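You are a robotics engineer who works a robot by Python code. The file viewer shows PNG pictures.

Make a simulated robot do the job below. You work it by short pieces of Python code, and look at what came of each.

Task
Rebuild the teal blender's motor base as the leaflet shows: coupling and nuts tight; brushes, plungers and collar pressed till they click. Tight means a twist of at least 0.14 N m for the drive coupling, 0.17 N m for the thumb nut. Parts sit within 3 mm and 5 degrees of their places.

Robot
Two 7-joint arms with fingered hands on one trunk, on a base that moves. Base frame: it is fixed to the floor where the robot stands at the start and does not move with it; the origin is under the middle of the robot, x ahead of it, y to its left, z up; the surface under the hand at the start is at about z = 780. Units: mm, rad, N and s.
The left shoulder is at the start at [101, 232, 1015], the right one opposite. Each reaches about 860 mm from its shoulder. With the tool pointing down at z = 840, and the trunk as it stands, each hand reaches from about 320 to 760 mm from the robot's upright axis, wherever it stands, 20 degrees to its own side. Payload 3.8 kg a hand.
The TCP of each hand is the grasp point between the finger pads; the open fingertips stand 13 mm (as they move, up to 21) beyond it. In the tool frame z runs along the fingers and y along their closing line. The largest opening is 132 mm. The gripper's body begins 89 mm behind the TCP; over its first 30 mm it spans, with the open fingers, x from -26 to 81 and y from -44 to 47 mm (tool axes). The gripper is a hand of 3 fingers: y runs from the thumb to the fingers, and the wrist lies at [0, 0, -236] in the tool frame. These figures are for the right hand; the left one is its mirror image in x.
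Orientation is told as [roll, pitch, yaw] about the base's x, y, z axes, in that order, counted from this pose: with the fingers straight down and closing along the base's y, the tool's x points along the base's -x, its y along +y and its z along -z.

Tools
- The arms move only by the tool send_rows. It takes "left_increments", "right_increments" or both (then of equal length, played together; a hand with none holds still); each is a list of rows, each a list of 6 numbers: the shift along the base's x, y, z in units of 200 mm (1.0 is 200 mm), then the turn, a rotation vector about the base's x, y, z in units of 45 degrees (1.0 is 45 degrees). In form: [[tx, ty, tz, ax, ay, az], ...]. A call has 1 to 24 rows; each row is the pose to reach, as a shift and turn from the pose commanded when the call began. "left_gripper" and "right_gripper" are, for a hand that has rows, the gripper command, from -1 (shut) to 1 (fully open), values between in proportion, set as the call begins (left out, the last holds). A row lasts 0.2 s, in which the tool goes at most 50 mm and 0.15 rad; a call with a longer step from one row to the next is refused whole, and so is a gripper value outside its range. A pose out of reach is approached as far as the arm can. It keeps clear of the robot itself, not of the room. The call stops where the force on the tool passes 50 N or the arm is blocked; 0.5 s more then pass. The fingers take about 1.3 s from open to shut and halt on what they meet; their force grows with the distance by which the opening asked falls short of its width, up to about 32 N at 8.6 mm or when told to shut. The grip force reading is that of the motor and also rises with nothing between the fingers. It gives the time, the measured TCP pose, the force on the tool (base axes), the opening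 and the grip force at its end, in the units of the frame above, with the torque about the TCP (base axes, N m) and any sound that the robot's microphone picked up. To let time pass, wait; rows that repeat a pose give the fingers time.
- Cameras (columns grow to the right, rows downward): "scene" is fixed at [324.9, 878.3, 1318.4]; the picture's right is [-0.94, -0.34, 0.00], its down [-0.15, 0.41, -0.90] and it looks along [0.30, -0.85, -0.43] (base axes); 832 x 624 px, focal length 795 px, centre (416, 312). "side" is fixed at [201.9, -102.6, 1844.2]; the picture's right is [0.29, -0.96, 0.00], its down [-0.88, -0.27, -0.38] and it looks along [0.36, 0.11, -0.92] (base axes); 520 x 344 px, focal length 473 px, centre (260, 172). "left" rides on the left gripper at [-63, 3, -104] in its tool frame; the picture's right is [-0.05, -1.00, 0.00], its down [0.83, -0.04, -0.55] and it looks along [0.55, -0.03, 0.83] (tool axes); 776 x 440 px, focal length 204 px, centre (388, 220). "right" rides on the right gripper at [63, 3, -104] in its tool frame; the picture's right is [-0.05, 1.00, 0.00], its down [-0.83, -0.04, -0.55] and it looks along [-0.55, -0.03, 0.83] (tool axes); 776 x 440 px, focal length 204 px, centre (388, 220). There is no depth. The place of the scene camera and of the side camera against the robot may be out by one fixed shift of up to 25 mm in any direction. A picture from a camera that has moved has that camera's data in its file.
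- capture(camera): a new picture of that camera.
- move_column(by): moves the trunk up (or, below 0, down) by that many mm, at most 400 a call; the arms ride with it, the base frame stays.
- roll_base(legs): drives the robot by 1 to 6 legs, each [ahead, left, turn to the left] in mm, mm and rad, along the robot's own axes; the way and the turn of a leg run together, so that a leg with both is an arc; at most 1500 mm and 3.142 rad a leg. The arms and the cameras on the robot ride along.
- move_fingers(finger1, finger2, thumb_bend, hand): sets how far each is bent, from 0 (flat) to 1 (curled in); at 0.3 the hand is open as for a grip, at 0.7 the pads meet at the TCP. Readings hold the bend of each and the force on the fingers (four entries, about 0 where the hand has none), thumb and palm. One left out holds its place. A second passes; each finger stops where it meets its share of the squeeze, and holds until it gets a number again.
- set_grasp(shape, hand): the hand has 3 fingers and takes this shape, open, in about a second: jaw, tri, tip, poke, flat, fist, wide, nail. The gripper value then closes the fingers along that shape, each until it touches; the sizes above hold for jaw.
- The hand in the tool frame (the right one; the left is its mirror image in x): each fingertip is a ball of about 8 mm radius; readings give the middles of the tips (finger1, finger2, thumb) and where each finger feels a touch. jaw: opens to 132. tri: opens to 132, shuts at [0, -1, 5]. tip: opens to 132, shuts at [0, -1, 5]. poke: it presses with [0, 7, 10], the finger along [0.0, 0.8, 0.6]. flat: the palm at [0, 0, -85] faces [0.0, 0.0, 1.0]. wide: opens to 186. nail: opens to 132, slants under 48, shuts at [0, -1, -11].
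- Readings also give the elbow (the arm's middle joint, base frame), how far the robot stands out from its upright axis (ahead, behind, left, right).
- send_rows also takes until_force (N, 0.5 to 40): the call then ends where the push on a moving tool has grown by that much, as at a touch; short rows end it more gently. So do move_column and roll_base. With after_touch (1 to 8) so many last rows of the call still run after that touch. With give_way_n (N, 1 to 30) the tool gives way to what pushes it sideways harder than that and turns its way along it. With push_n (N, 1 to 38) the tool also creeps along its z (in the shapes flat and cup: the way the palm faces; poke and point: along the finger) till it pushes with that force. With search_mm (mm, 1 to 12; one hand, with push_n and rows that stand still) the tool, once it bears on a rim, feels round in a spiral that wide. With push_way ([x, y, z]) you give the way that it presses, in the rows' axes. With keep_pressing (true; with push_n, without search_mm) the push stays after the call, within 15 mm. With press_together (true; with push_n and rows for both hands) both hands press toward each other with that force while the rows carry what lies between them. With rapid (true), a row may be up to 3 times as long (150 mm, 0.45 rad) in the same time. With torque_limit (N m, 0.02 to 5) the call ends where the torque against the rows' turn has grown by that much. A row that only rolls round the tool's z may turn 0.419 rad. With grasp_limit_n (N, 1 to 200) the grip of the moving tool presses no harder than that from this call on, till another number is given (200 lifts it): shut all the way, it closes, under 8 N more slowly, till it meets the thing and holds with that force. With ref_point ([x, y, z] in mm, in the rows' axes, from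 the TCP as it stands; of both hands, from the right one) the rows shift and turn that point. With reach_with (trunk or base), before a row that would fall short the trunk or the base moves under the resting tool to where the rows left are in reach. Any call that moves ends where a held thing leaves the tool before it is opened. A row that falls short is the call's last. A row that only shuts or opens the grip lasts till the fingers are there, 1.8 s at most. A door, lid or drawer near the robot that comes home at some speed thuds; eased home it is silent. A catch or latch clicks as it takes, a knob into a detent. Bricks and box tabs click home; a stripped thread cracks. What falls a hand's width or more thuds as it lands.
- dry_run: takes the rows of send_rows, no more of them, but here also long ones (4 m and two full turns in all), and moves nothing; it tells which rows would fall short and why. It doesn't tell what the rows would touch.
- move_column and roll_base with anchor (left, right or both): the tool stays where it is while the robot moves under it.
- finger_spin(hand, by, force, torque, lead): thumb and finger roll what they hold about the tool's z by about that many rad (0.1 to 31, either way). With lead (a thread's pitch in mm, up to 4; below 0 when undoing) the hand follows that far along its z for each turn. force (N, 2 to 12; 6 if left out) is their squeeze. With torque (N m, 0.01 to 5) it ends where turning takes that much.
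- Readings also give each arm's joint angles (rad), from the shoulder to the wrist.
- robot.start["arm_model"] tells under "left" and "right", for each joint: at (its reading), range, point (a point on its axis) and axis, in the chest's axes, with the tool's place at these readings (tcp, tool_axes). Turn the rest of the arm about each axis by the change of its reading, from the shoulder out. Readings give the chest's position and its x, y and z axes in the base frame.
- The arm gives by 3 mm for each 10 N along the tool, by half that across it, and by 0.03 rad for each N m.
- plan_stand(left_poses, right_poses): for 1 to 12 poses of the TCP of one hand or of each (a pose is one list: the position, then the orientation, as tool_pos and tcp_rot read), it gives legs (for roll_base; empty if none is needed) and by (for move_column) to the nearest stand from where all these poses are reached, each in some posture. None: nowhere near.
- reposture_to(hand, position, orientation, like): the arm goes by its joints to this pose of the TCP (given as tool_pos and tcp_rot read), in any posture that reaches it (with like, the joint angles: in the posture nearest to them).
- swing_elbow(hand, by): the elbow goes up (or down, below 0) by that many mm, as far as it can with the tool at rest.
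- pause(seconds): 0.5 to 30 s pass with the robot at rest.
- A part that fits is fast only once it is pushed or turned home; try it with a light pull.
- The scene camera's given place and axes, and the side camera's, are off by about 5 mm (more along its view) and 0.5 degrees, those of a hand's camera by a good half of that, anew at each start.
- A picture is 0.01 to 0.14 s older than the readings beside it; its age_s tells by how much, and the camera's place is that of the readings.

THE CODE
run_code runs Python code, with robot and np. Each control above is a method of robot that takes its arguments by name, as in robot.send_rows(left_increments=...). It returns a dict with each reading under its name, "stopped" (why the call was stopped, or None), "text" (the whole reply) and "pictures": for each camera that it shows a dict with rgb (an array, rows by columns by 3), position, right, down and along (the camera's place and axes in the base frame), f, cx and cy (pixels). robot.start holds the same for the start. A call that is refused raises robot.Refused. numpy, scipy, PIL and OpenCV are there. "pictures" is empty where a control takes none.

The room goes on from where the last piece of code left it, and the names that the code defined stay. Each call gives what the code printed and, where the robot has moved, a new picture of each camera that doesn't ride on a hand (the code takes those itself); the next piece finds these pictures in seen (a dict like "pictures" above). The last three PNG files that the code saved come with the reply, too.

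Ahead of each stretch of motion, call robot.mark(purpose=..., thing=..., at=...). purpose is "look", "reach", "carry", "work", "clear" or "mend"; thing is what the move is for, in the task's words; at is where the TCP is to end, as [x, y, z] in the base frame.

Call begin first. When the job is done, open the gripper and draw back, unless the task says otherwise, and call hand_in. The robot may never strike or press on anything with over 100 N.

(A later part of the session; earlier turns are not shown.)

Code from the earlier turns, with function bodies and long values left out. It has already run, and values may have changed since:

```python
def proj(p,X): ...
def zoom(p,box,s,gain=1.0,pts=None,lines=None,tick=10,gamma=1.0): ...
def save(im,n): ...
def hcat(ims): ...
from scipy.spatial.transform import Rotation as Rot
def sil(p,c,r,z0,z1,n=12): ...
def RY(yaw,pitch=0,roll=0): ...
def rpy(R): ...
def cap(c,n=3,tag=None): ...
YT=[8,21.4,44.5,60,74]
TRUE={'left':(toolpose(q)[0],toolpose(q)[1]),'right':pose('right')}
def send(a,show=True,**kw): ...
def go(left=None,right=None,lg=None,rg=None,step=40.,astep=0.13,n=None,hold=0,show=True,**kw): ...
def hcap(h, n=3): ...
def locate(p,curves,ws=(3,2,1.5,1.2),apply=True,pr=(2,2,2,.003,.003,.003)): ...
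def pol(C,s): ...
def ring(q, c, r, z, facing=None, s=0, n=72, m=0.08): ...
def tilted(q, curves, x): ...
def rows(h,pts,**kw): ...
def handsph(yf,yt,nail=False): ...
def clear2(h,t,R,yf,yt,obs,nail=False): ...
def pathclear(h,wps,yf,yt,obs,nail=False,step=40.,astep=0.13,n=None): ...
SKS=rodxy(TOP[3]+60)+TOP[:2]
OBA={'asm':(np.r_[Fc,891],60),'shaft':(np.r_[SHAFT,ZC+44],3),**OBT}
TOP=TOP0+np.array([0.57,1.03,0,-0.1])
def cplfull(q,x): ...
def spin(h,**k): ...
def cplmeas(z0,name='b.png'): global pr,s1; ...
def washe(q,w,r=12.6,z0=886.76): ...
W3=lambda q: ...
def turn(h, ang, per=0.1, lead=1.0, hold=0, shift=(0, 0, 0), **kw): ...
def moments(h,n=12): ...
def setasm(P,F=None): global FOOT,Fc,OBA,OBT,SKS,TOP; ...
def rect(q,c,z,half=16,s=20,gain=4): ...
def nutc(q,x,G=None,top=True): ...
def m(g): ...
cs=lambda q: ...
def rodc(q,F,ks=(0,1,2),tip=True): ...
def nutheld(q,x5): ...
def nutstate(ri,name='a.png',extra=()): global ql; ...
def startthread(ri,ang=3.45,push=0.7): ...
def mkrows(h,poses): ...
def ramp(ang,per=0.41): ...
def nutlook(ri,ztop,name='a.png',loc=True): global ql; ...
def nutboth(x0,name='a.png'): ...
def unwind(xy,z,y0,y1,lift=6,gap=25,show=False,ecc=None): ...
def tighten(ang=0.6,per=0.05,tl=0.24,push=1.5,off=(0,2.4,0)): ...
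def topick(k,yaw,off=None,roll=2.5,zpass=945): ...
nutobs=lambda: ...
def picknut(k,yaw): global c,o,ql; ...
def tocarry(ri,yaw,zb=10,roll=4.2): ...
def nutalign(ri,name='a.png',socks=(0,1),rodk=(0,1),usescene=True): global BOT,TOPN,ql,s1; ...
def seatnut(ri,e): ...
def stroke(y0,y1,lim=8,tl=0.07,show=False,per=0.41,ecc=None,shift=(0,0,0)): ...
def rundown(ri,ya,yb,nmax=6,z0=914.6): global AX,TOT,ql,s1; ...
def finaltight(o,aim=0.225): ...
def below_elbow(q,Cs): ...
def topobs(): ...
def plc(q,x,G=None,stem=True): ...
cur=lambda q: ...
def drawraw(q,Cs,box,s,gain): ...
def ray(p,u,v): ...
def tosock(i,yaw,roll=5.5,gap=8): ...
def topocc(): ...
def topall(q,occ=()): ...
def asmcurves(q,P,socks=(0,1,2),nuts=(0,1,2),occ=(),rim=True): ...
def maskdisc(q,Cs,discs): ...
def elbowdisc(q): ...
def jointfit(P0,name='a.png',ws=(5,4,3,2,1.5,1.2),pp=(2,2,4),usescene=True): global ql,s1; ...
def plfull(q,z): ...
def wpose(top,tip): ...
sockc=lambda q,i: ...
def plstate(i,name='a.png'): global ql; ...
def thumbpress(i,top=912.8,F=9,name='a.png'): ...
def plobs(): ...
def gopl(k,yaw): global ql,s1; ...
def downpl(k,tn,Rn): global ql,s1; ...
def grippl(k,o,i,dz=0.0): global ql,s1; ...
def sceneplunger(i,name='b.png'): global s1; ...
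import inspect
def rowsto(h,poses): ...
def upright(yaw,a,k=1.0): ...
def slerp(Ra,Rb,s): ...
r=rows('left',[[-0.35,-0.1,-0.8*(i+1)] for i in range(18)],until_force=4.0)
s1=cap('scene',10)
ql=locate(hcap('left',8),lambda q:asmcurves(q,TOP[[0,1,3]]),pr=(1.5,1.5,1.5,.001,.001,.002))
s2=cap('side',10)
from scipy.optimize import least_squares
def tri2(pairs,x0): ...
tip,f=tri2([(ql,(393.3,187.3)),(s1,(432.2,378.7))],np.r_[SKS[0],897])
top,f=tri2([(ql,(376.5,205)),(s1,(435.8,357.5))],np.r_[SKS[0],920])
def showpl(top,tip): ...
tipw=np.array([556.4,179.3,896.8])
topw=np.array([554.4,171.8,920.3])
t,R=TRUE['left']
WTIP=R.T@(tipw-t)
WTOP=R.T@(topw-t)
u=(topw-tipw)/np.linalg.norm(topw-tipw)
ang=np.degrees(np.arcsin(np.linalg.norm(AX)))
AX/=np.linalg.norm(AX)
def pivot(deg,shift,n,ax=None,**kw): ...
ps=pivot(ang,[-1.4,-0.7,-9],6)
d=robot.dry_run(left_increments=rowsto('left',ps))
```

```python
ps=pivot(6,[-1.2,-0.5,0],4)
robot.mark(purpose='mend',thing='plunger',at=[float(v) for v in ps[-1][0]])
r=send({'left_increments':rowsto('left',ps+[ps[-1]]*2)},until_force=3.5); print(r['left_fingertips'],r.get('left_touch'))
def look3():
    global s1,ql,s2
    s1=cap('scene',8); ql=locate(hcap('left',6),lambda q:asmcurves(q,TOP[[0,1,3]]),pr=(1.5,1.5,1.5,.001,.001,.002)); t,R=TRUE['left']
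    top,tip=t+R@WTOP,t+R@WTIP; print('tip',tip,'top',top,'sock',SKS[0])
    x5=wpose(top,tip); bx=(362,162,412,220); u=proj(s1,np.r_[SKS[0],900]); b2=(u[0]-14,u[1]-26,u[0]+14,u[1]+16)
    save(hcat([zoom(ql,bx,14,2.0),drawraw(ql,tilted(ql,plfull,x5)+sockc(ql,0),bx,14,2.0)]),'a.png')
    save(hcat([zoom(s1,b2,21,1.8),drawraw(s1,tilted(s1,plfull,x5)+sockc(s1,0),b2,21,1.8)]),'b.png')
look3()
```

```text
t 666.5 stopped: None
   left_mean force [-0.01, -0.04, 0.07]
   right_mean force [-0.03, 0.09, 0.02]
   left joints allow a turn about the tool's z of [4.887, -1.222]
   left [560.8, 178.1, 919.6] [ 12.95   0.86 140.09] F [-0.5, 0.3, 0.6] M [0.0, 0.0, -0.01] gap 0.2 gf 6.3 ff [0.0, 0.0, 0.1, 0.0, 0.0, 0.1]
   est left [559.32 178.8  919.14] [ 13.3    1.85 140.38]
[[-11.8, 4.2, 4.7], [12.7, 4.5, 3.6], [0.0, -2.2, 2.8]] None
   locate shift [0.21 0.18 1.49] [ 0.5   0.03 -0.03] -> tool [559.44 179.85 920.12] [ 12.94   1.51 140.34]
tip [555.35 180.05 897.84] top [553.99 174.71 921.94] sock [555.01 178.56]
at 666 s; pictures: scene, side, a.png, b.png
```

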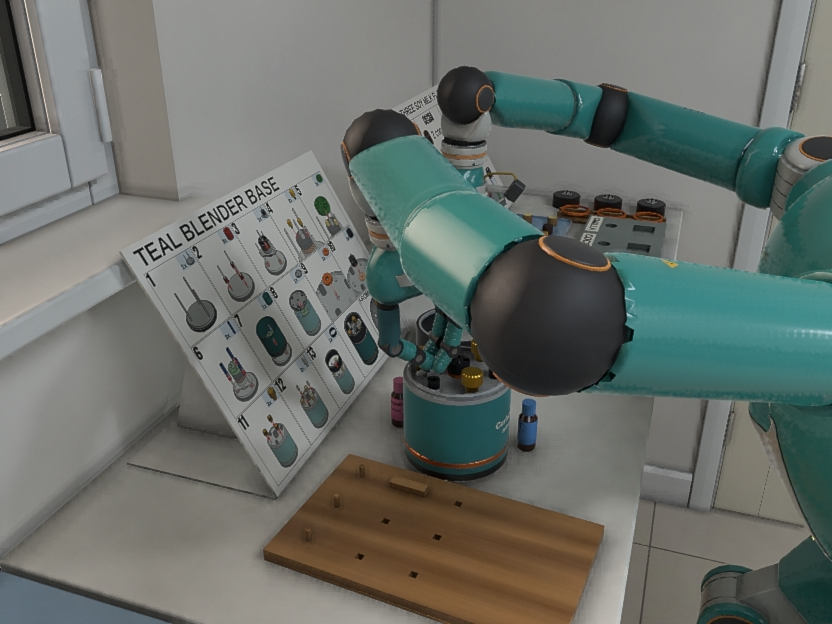

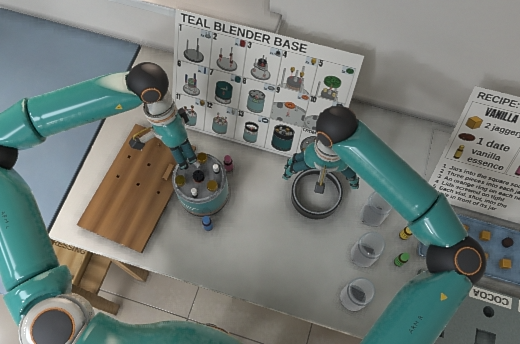

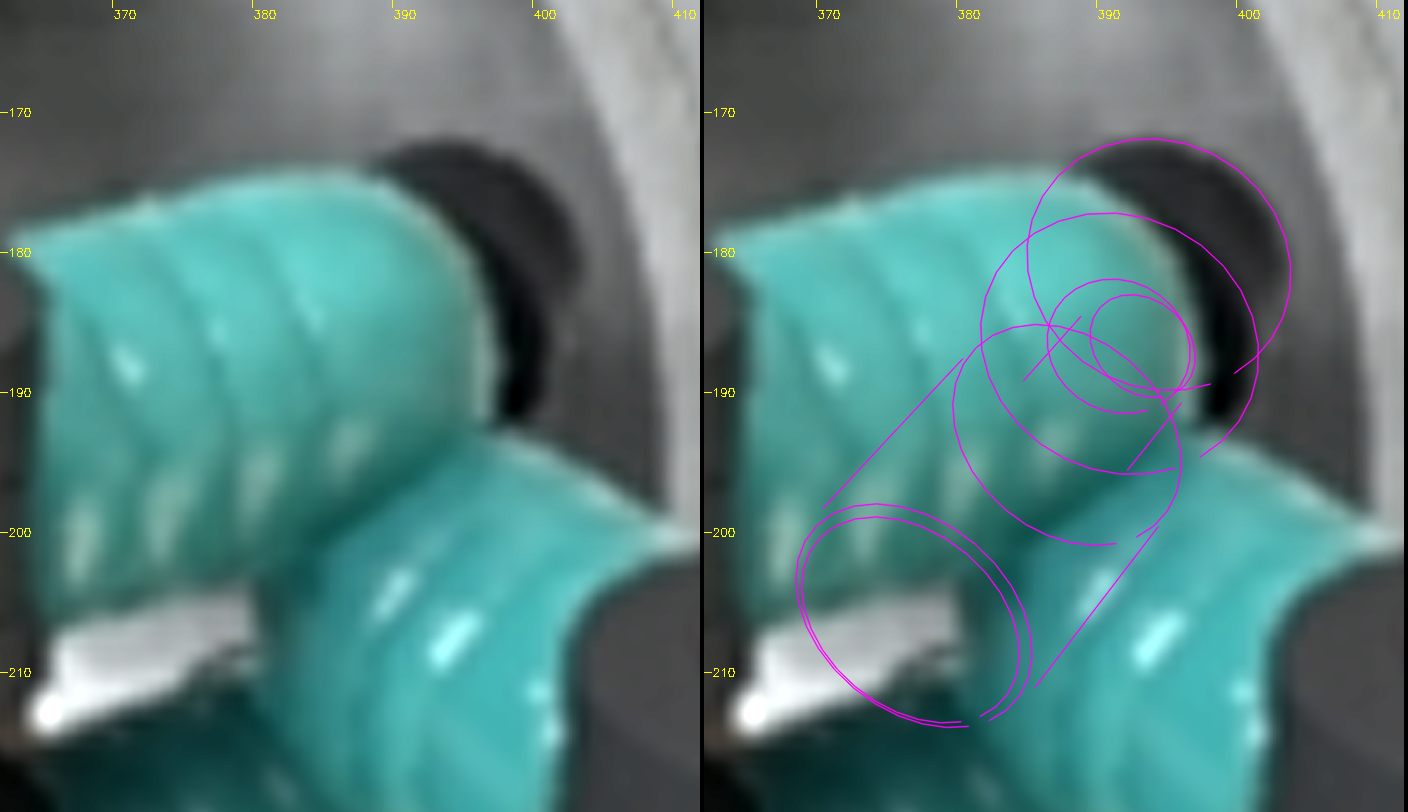

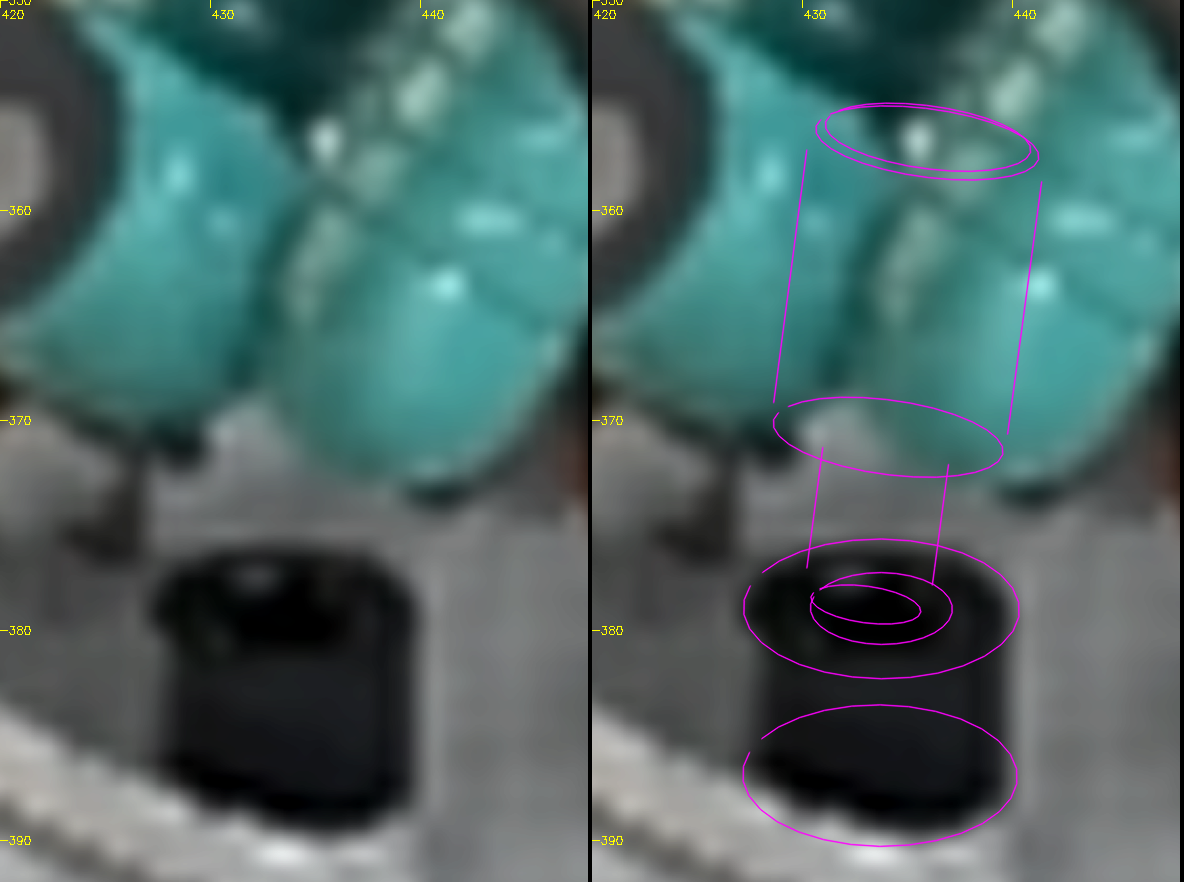

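```python
s1=cap('scene',10); s2=cap('side',10); ql=hcap('left',6)
save(zoom(s1,(395,330,520,410),14,1.7),'a.png')
save(hcat([zoom(s2,(165,145,240,220),12,1.4),zoom(ql,(270,90,470,280),5,1.5)]),'b.png')
```

```text
at 666 s; pictures: a.png, b.png
```

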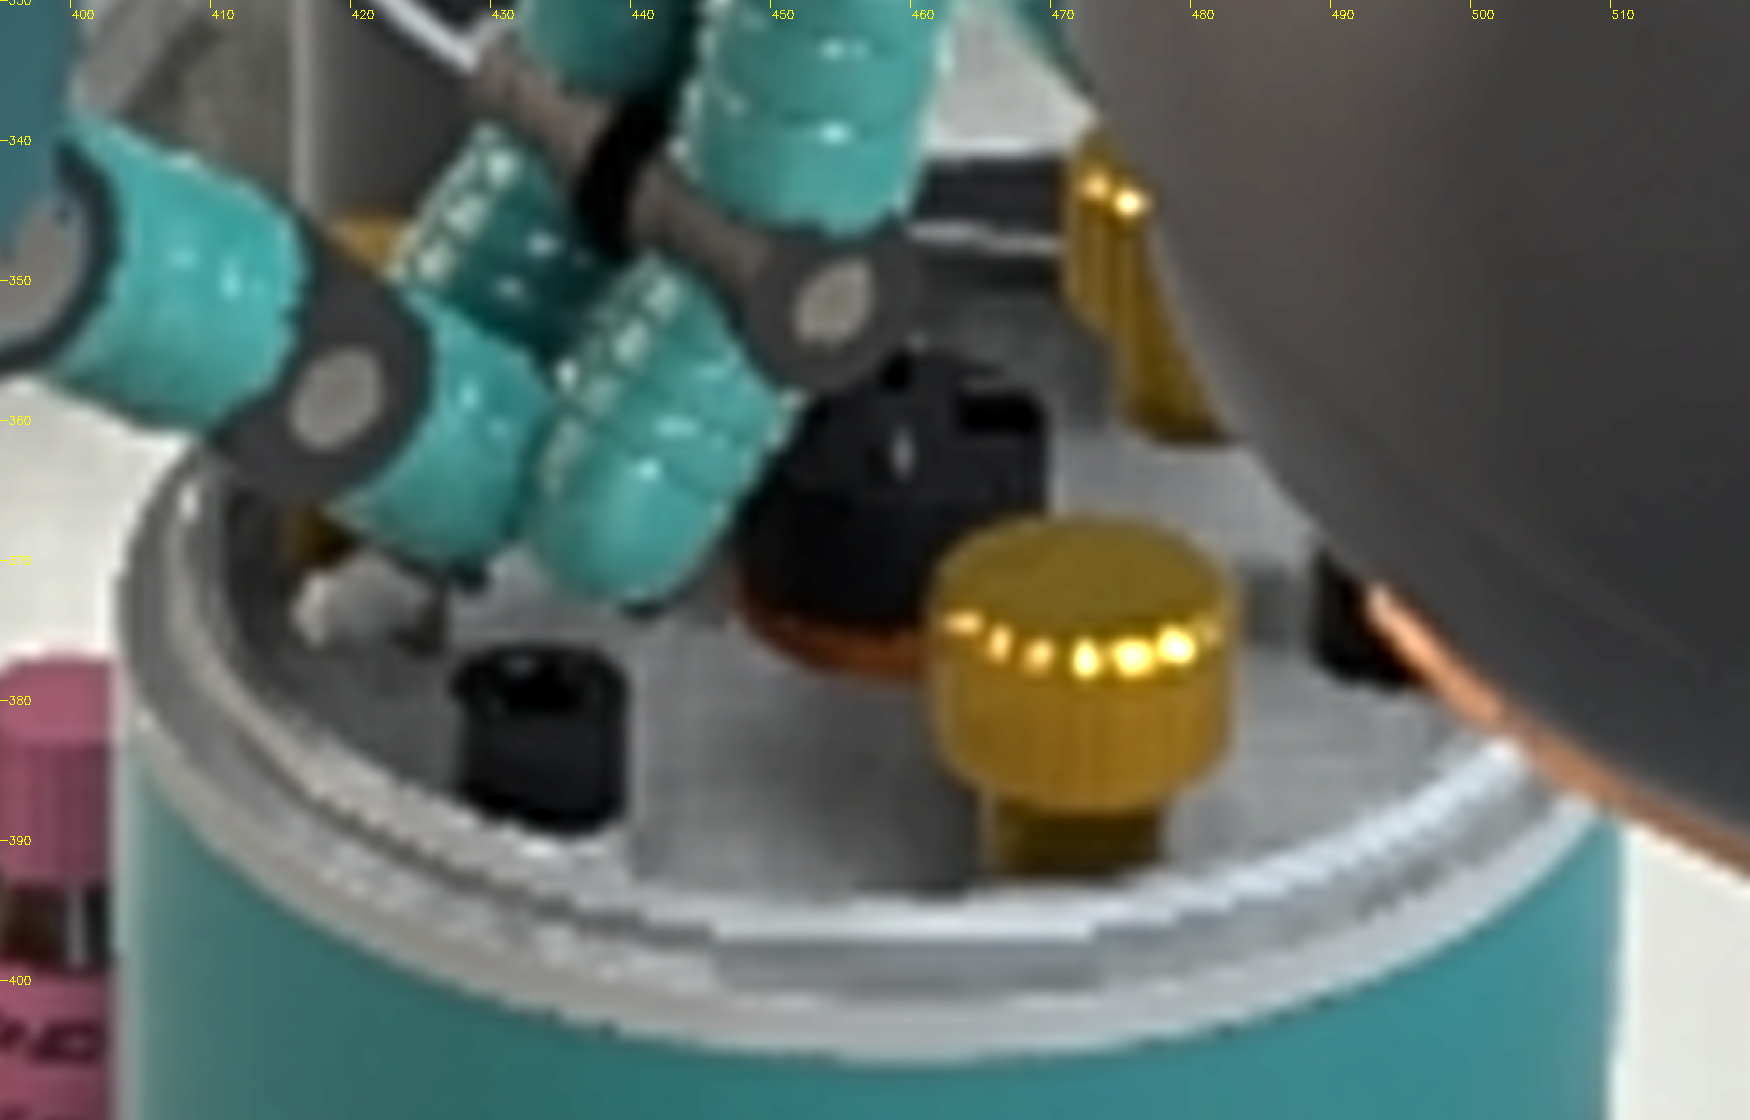

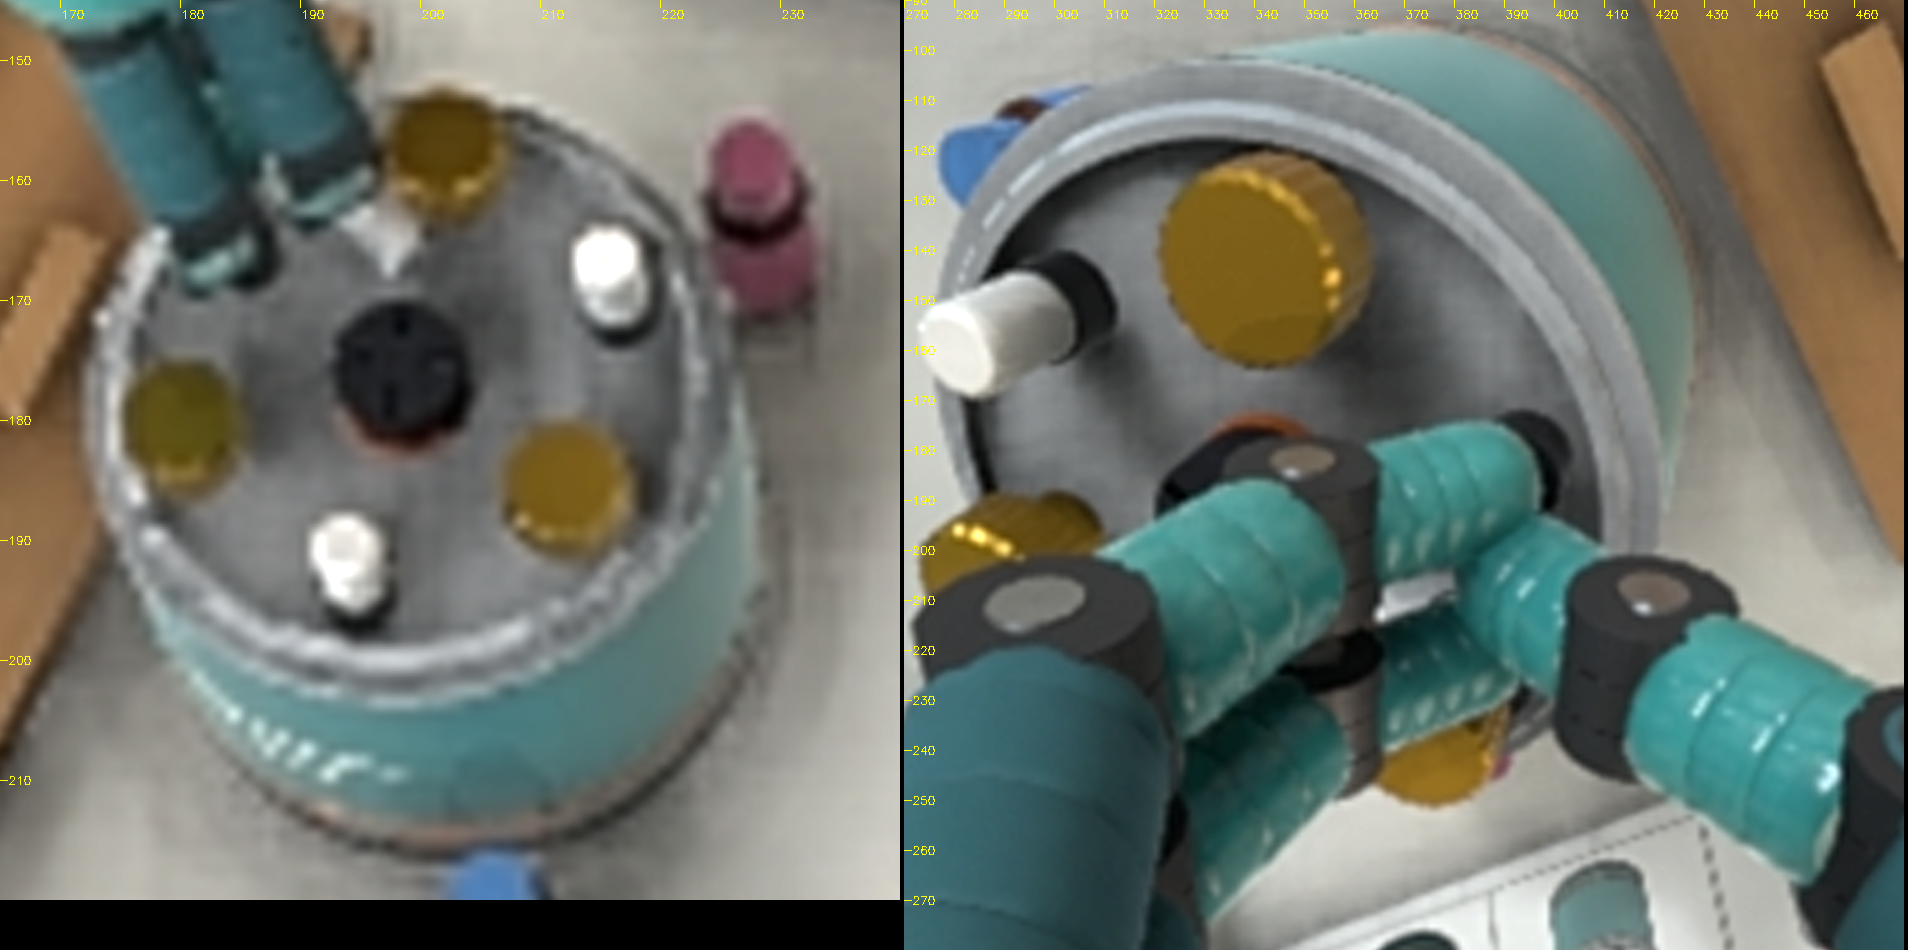

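```python
def bp(p,uv,z):
    s=least_squares(lambda x:proj(p,np.r_[x,z])-np.array(uv),TOP[:2]); return s.x
print(bp(s1,(417.7,373.7),891.5),bp(s1,(422,371.5),892.8),bp(s2,(198.8,166.2),892.8),bp(s2,(195,162.5),892.8))
print(TOP,nutobs(),OBA)
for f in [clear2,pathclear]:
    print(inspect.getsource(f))
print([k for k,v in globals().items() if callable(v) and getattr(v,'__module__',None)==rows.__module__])
```

```text
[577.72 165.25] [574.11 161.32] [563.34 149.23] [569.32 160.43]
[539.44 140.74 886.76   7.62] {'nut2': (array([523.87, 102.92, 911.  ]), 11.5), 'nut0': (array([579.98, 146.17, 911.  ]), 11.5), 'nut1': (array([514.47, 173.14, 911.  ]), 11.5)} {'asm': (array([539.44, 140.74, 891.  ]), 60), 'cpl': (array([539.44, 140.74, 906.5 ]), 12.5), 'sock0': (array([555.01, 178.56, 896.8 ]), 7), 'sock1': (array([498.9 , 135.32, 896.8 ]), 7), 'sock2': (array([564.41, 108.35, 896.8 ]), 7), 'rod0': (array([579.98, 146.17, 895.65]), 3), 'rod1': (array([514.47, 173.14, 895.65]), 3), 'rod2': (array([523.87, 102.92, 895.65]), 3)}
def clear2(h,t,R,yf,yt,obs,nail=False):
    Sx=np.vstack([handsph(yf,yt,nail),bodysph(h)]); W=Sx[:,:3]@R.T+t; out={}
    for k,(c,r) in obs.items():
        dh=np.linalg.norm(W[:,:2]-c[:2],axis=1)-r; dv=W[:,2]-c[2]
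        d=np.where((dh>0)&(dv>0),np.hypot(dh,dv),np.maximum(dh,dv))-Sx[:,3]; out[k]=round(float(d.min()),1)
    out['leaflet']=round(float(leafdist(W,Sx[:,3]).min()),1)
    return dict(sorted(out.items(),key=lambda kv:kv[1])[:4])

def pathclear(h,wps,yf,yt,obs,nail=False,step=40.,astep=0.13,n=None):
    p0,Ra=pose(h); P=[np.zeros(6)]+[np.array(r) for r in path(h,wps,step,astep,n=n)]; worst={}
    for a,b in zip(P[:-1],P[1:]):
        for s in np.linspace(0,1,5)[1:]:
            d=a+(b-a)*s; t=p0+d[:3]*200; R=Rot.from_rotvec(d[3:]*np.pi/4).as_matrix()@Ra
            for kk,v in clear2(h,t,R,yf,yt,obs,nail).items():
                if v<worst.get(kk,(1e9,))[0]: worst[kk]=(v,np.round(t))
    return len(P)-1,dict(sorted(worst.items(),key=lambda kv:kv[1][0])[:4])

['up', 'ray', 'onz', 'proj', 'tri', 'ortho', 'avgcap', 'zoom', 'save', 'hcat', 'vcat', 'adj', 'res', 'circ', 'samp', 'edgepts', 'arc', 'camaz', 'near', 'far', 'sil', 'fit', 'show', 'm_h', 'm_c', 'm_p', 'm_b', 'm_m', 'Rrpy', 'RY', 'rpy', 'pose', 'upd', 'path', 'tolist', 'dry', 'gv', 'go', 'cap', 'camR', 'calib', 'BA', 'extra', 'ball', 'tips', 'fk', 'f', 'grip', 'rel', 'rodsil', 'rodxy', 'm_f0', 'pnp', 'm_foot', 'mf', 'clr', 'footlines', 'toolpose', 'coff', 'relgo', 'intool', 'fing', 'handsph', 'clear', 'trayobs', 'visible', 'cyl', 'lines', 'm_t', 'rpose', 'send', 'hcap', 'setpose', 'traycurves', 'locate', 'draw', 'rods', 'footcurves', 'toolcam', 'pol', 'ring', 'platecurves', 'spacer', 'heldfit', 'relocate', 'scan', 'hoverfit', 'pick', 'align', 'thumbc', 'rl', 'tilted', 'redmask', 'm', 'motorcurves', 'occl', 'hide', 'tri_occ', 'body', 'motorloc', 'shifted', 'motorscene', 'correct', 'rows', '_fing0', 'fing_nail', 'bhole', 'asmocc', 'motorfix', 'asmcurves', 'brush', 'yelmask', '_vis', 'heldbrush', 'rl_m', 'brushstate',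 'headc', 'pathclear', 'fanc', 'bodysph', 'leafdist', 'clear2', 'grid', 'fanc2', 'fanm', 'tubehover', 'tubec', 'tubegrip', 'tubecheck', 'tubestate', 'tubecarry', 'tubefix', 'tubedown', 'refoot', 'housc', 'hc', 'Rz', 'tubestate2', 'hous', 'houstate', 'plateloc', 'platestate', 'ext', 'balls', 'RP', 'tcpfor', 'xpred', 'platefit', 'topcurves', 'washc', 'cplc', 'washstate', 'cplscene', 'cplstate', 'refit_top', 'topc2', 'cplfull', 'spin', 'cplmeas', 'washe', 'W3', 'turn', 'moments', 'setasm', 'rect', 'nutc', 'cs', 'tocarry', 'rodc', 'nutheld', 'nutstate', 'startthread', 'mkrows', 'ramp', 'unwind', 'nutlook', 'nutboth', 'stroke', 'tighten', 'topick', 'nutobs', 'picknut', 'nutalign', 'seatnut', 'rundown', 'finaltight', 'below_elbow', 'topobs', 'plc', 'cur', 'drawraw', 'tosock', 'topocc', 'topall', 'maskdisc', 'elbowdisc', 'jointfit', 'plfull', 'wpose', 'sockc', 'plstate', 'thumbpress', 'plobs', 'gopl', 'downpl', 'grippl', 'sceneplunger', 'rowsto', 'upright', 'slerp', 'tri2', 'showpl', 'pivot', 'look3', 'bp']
at 666 s; pictures: none, as the robot has not moved
```

```python
print(np.round(handsph(12,12),1)[:60])
```

```text
[[ 12.   12.    5.    8. ]
 [ 12.   13.5   3.3   8.1]
 [ 12.   15.    1.6   8.3]
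 [ 12.   16.5  -0.1   8.4]
 [ 12.   18.   -1.8   8.5]
 [ 12.   19.5  -3.4   8.6]
 [ 12.   21.   -5.1   8.8]
 [ 12.   22.5  -6.8   8.9]
 [ 12.   24.   -8.5   9. ]
 [ 12.   25.5 -10.2   9.2]
 [ 12.   27.  -11.9   9.3]
 [ 12.   28.6 -15.    9.5]
 [ 12.   30.1 -18.1   9.7]
 [ 12.   31.7 -21.2   9.9]
 [ 12.   33.3 -24.3  10.1]
 [ 12.   34.9 -27.4  10.3]
 [ 12.   36.5 -30.5  10.5]
 [ 12.   38.  -33.6  10.7]
 [ 12.   39.6 -36.7  10.9]
 [ 12.   41.2 -39.8  11.1]
 [ 12.   42.8 -42.9  11.3]
 [ 12.   41.9 -47.8  11.4]
 [ 12.   41.  -52.7  11.4]
 [ 12.   40.2 -57.6  11.5]
 [ 12.   39.3 -62.5  11.6]
 [ 12.   38.4 -67.4  11.6]
 [ 12.   37.5 -72.4  11.7]
 [ 12.   36.6 -77.3  11.8]
 [ 12.   35.8 -82.2  11.9]
 [ 12.   34.9 -87.1  11.9]
 [ 12.   34.  -92.   12. ]
 [-12.   12.    5.    8. ]
 [-12.   13.5   3.3   8.1]
 [-12.   15.    1.6   8.3]
 [-12.   16.5  -0.1   8.4]
 [-12.   18.   -1.8   8.5]
 [-12.   19.5  -3.4   8.6]
 [-12.   21.   -5.1   8.8]
 [-12.   22.5  -6.8   8.9]
 [-12.   24.   -8.5   9. ]
 [-12.   25.5 -10.2   9.2]
 [-12.   27.  -11.9   9.3]
 [-12.   28.6 -15.    9.5]
 [-12.   30.1 -18.1   9.7]
 [-12.   31.7 -21.2   9.9]
 [-12.   33.3 -24.3  10.1]
 [-12.   34.9 -27.4  10.3]
 [-12.   36.5 -30.5  10.5]
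 [-12.   38.  -33.6  10.7]
 [-12.   39.6 -36.7  10.9]
 [-12.   41.2 -39.8  11.1]
 [-12.   42.8 -42.9  11.3]
 [-12.   41.9 -47.8  11.4]
 [-12.   41.  -52.7  11.4]
 [-12.   40.2 -57.6  11.5]
 [-12.   39.3 -62.5  11.6]
 [-12.   38.4 -67.4  11.6]
 [-12.   37.5 -72.4  11.7]
 [-12.   36.6 -77.3  11.8]
 [-12.   35.8 -82.2  11.9]]
at 666 s; pictures: none, as the robot has not moved
```

```python
t,R=TRUE['left']; tgt=np.array([562.,163.,945.])
W=[(t+[0,0,14],slerp(R,RY(140),0.4)),(tgt,RY(140))]
print(pathclear('left',W,25,25,{**OBA,**nutobs(),**plobs()}))
robot.mark(purpose='look',thing='plunger',at=[float(v) for v in tgt])
r=go(left=W,lg=44,step=12,grasp_limit_n=200,hold=1)
x=jointfit(TOP[[0,1,3]],name='c.png',ws=(4,3,2,1.5,1.2),pp=(0.5,0.5,0.7))
s1=cap('scene',10); s2=cap('side',10)
save(zoom(s1,(400,335,480,400),20,1.7),'a.png')
save(hcat([zoom(s2,(175,148,215,183),20,1.4),zoom(ql,(340,150,440,240),11,1.5)]),'b.png')
```

```text
(2, {'nut1': (7.5, array([560., 179., 924.])), 'cpl': (10.2, array([560., 179., 924.])), 'nut0': (13.0, array([560., 179., 924.])), 'asm': (15.8, array([560., 179., 924.]))})
t 667.8 stopped: None
   left joints allow a turn about the tool's z of [5.061, -1.047]
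   left [562.9, 160.9, 944.2] [ -0.17  -0.4  139.92] F [-0.8, -0.2, 0.9] M [0.0, 0.02, 0.01] gap 43.6 gf 0.0 ff [0.1, 0.0, 0.0, 0.0, 0.1, 0.1]
   est left [562.08 162.8  944.93] [ -0.02  -0.04 139.99]
fit [539.29 140.58   7.31   4.78   0.25  -0.66  -0.     0.02  -0.  ] n 708 medres 0.27
tool [564.21 162.55 943.24] [  0.96  -0.96 139.72] socks [555.06 178.31 498.72 135.38 564.08 108.05]
at 668 s; pictures: scene, side, c.png, a.png, b.png
```

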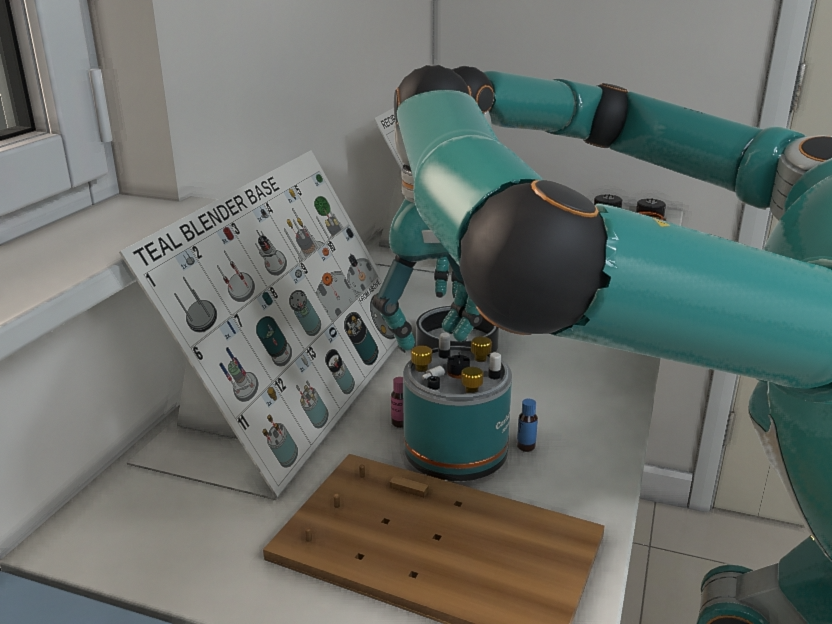

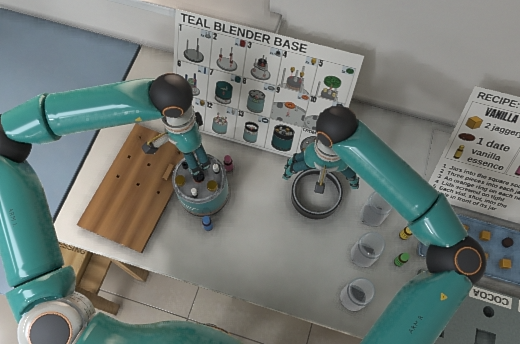

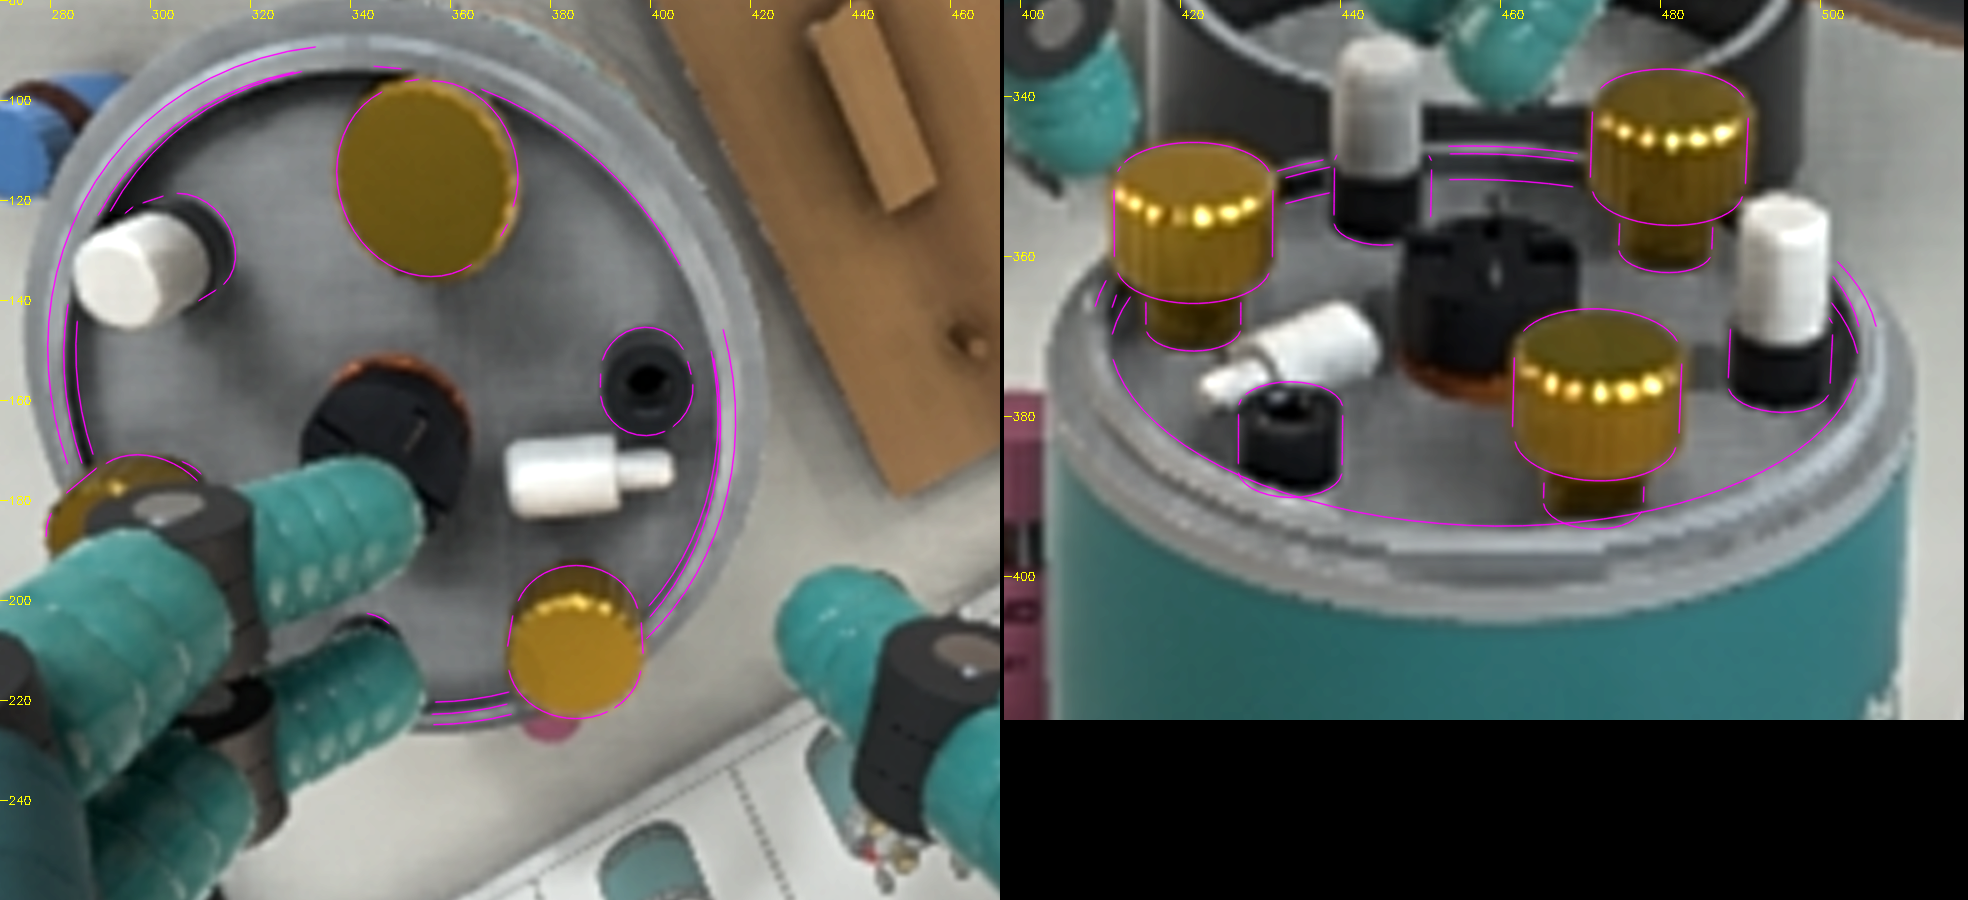

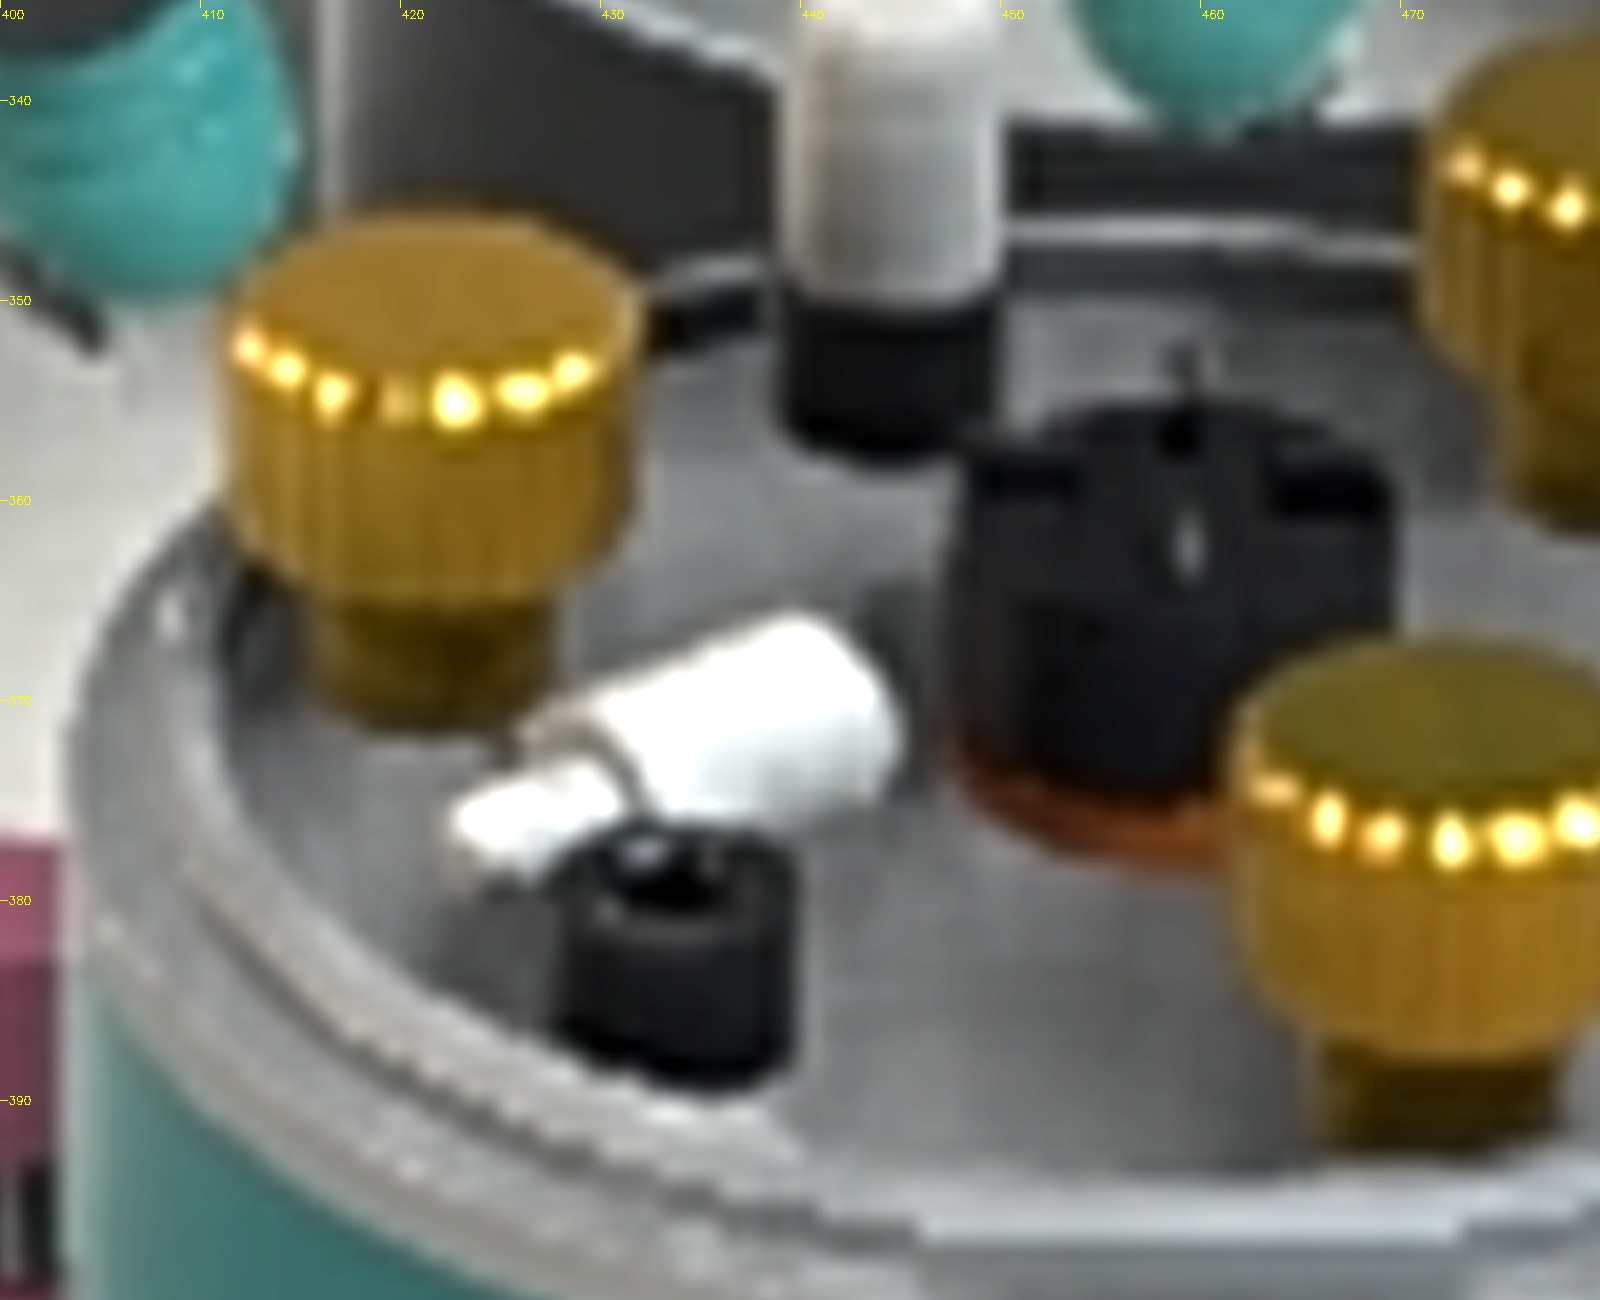

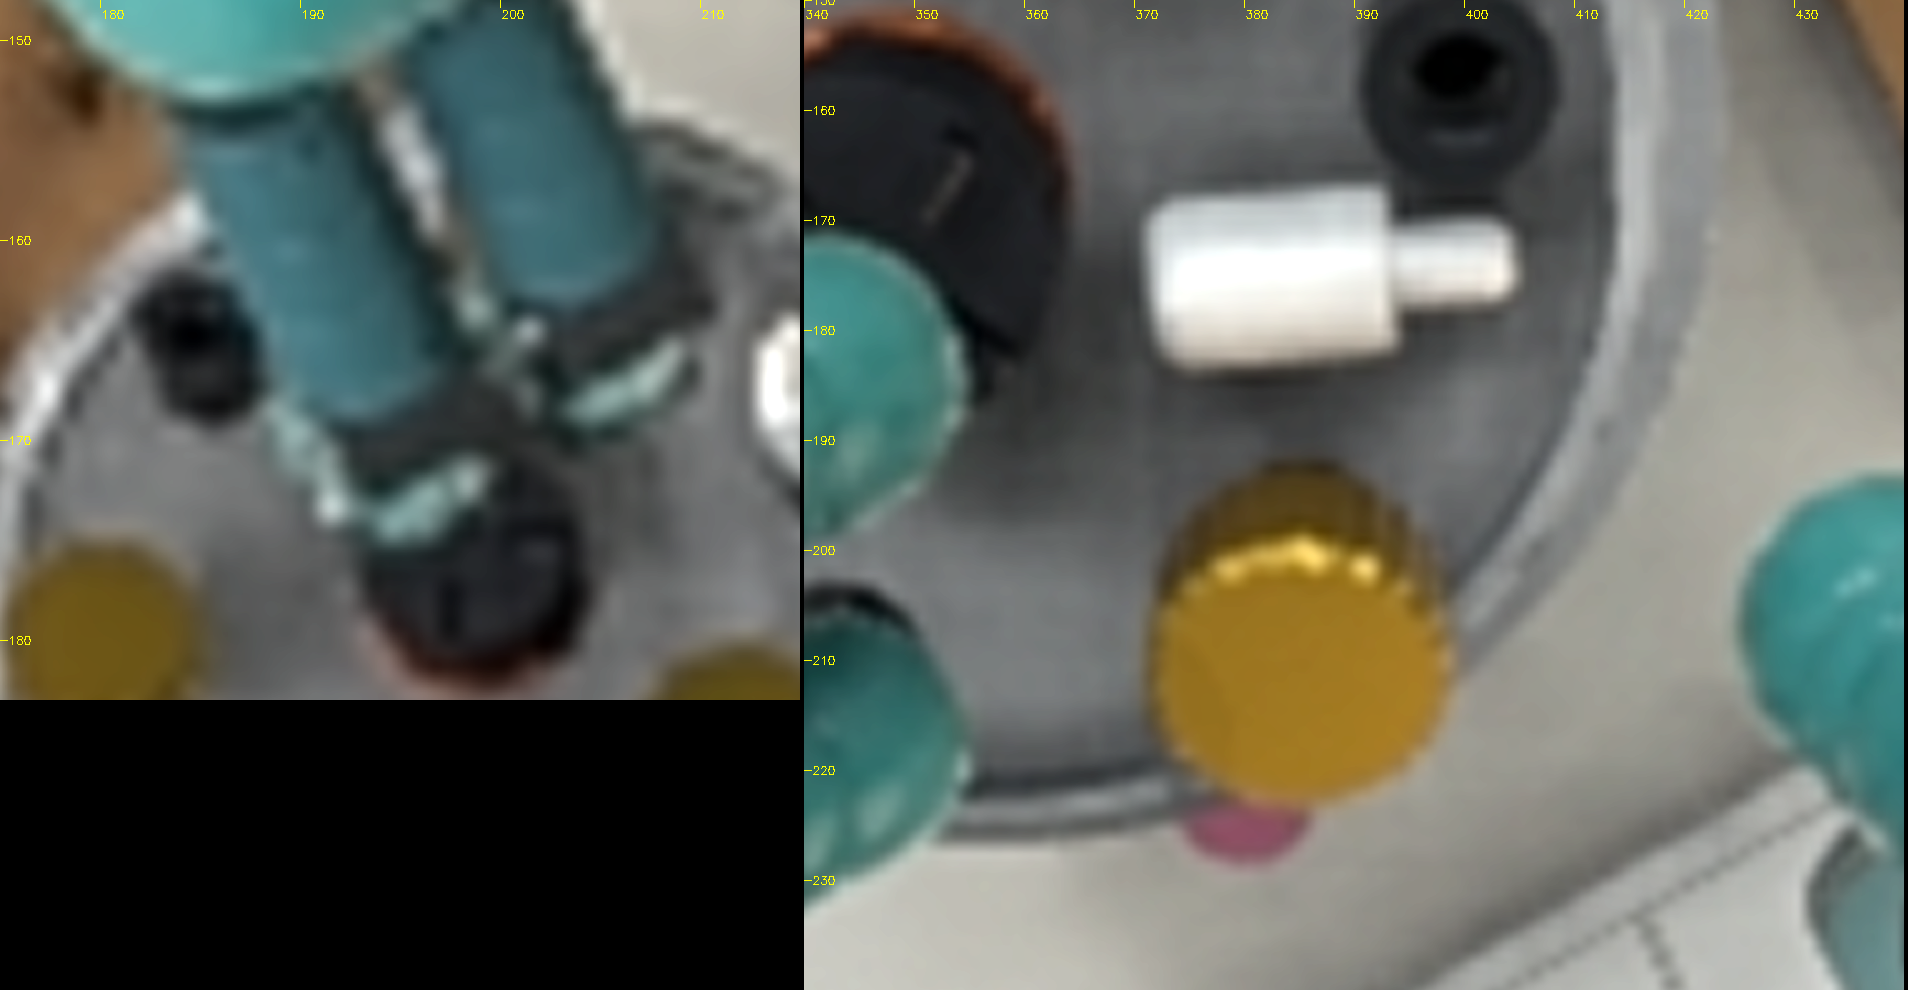

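```python
print(YT)
ql=locate(hcap('left',8),lambda q:asmcurves(q,TOP[[0,1,3]]),ws=(5,4,3,2,1.5,1.2),pr=(3,3,3,.003,.003,.003)); s1=cap('scene',10)
def axcurves(q,top,dirv,stem=True):
    # plunger with top centre `top`, stem pointing along dirv
    d=np.array(dirv,float); d/=np.linalg.norm(d); ax=np.cross([0,0,-1.],d); s=np.linalg.norm(ax)
    Rm=Rot.from_rotvec(ax/(s+1e-12)*np.arctan2(s,-d[2])).as_matrix(); loc=dict(position=Rm.T@(q['position']-top)); o=[]
    Cs=sil(loc,np.zeros(2),6.0,-15,-2,8)+[ring(loc,np.zeros(2),5.2,0,None,0,30),ring(loc,np.zeros(2),5.9,-16,None,0,30)]
    if stem: Cs+=sil(loc,np.zeros(2),3.15,-24,-17,6)+[ring(loc,np.zeros(2),2.6,-25,None,0,24)]
    for C in Cs:
        D=pol(np.asarray(C)@Rm.T+top,0); D.ok=getattr(C,'ok',np.ones(len(C),bool)); o.append(D)
    return o
def lying(q,x): return axcurves(q,np.r_[x[:2],892.76],[np.cos(np.radians(x[2])),np.sin(np.radians(x[2])),0])
a0=bp(ql,(371.8,175.7),892.76); a1=bp(ql,(404.5,173.8),892.76); print(a0,a1,np.linalg.norm(a1-a0))
PL=np.r_[a0,np.degrees(np.arctan2(*(a1-a0)[::-1]))]; print(PL, np.linalg.norm(a0-TOP[:2]))
save(hcat([drawraw(ql,lying(ql,PL),(360,150,420,200),16,1.2),drawraw(s1,lying(s1,PL),(415,355,455,390),22,1.2)]),'a.png')
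```

```text
[8, 21.4, 44.5, 60, 74]
   locate shift [-0.02  0.24 -0.12] [-0.09 -0.    0.  ] -> tool [564.19 162.62 943.19] [  1.03  -0.9  139.72]
[554.12 151.92] [568.73 173.78] 26.29599441521944
[554.12 151.92  56.24] 18.67265545792853
at 668 s; pictures: a.png
```

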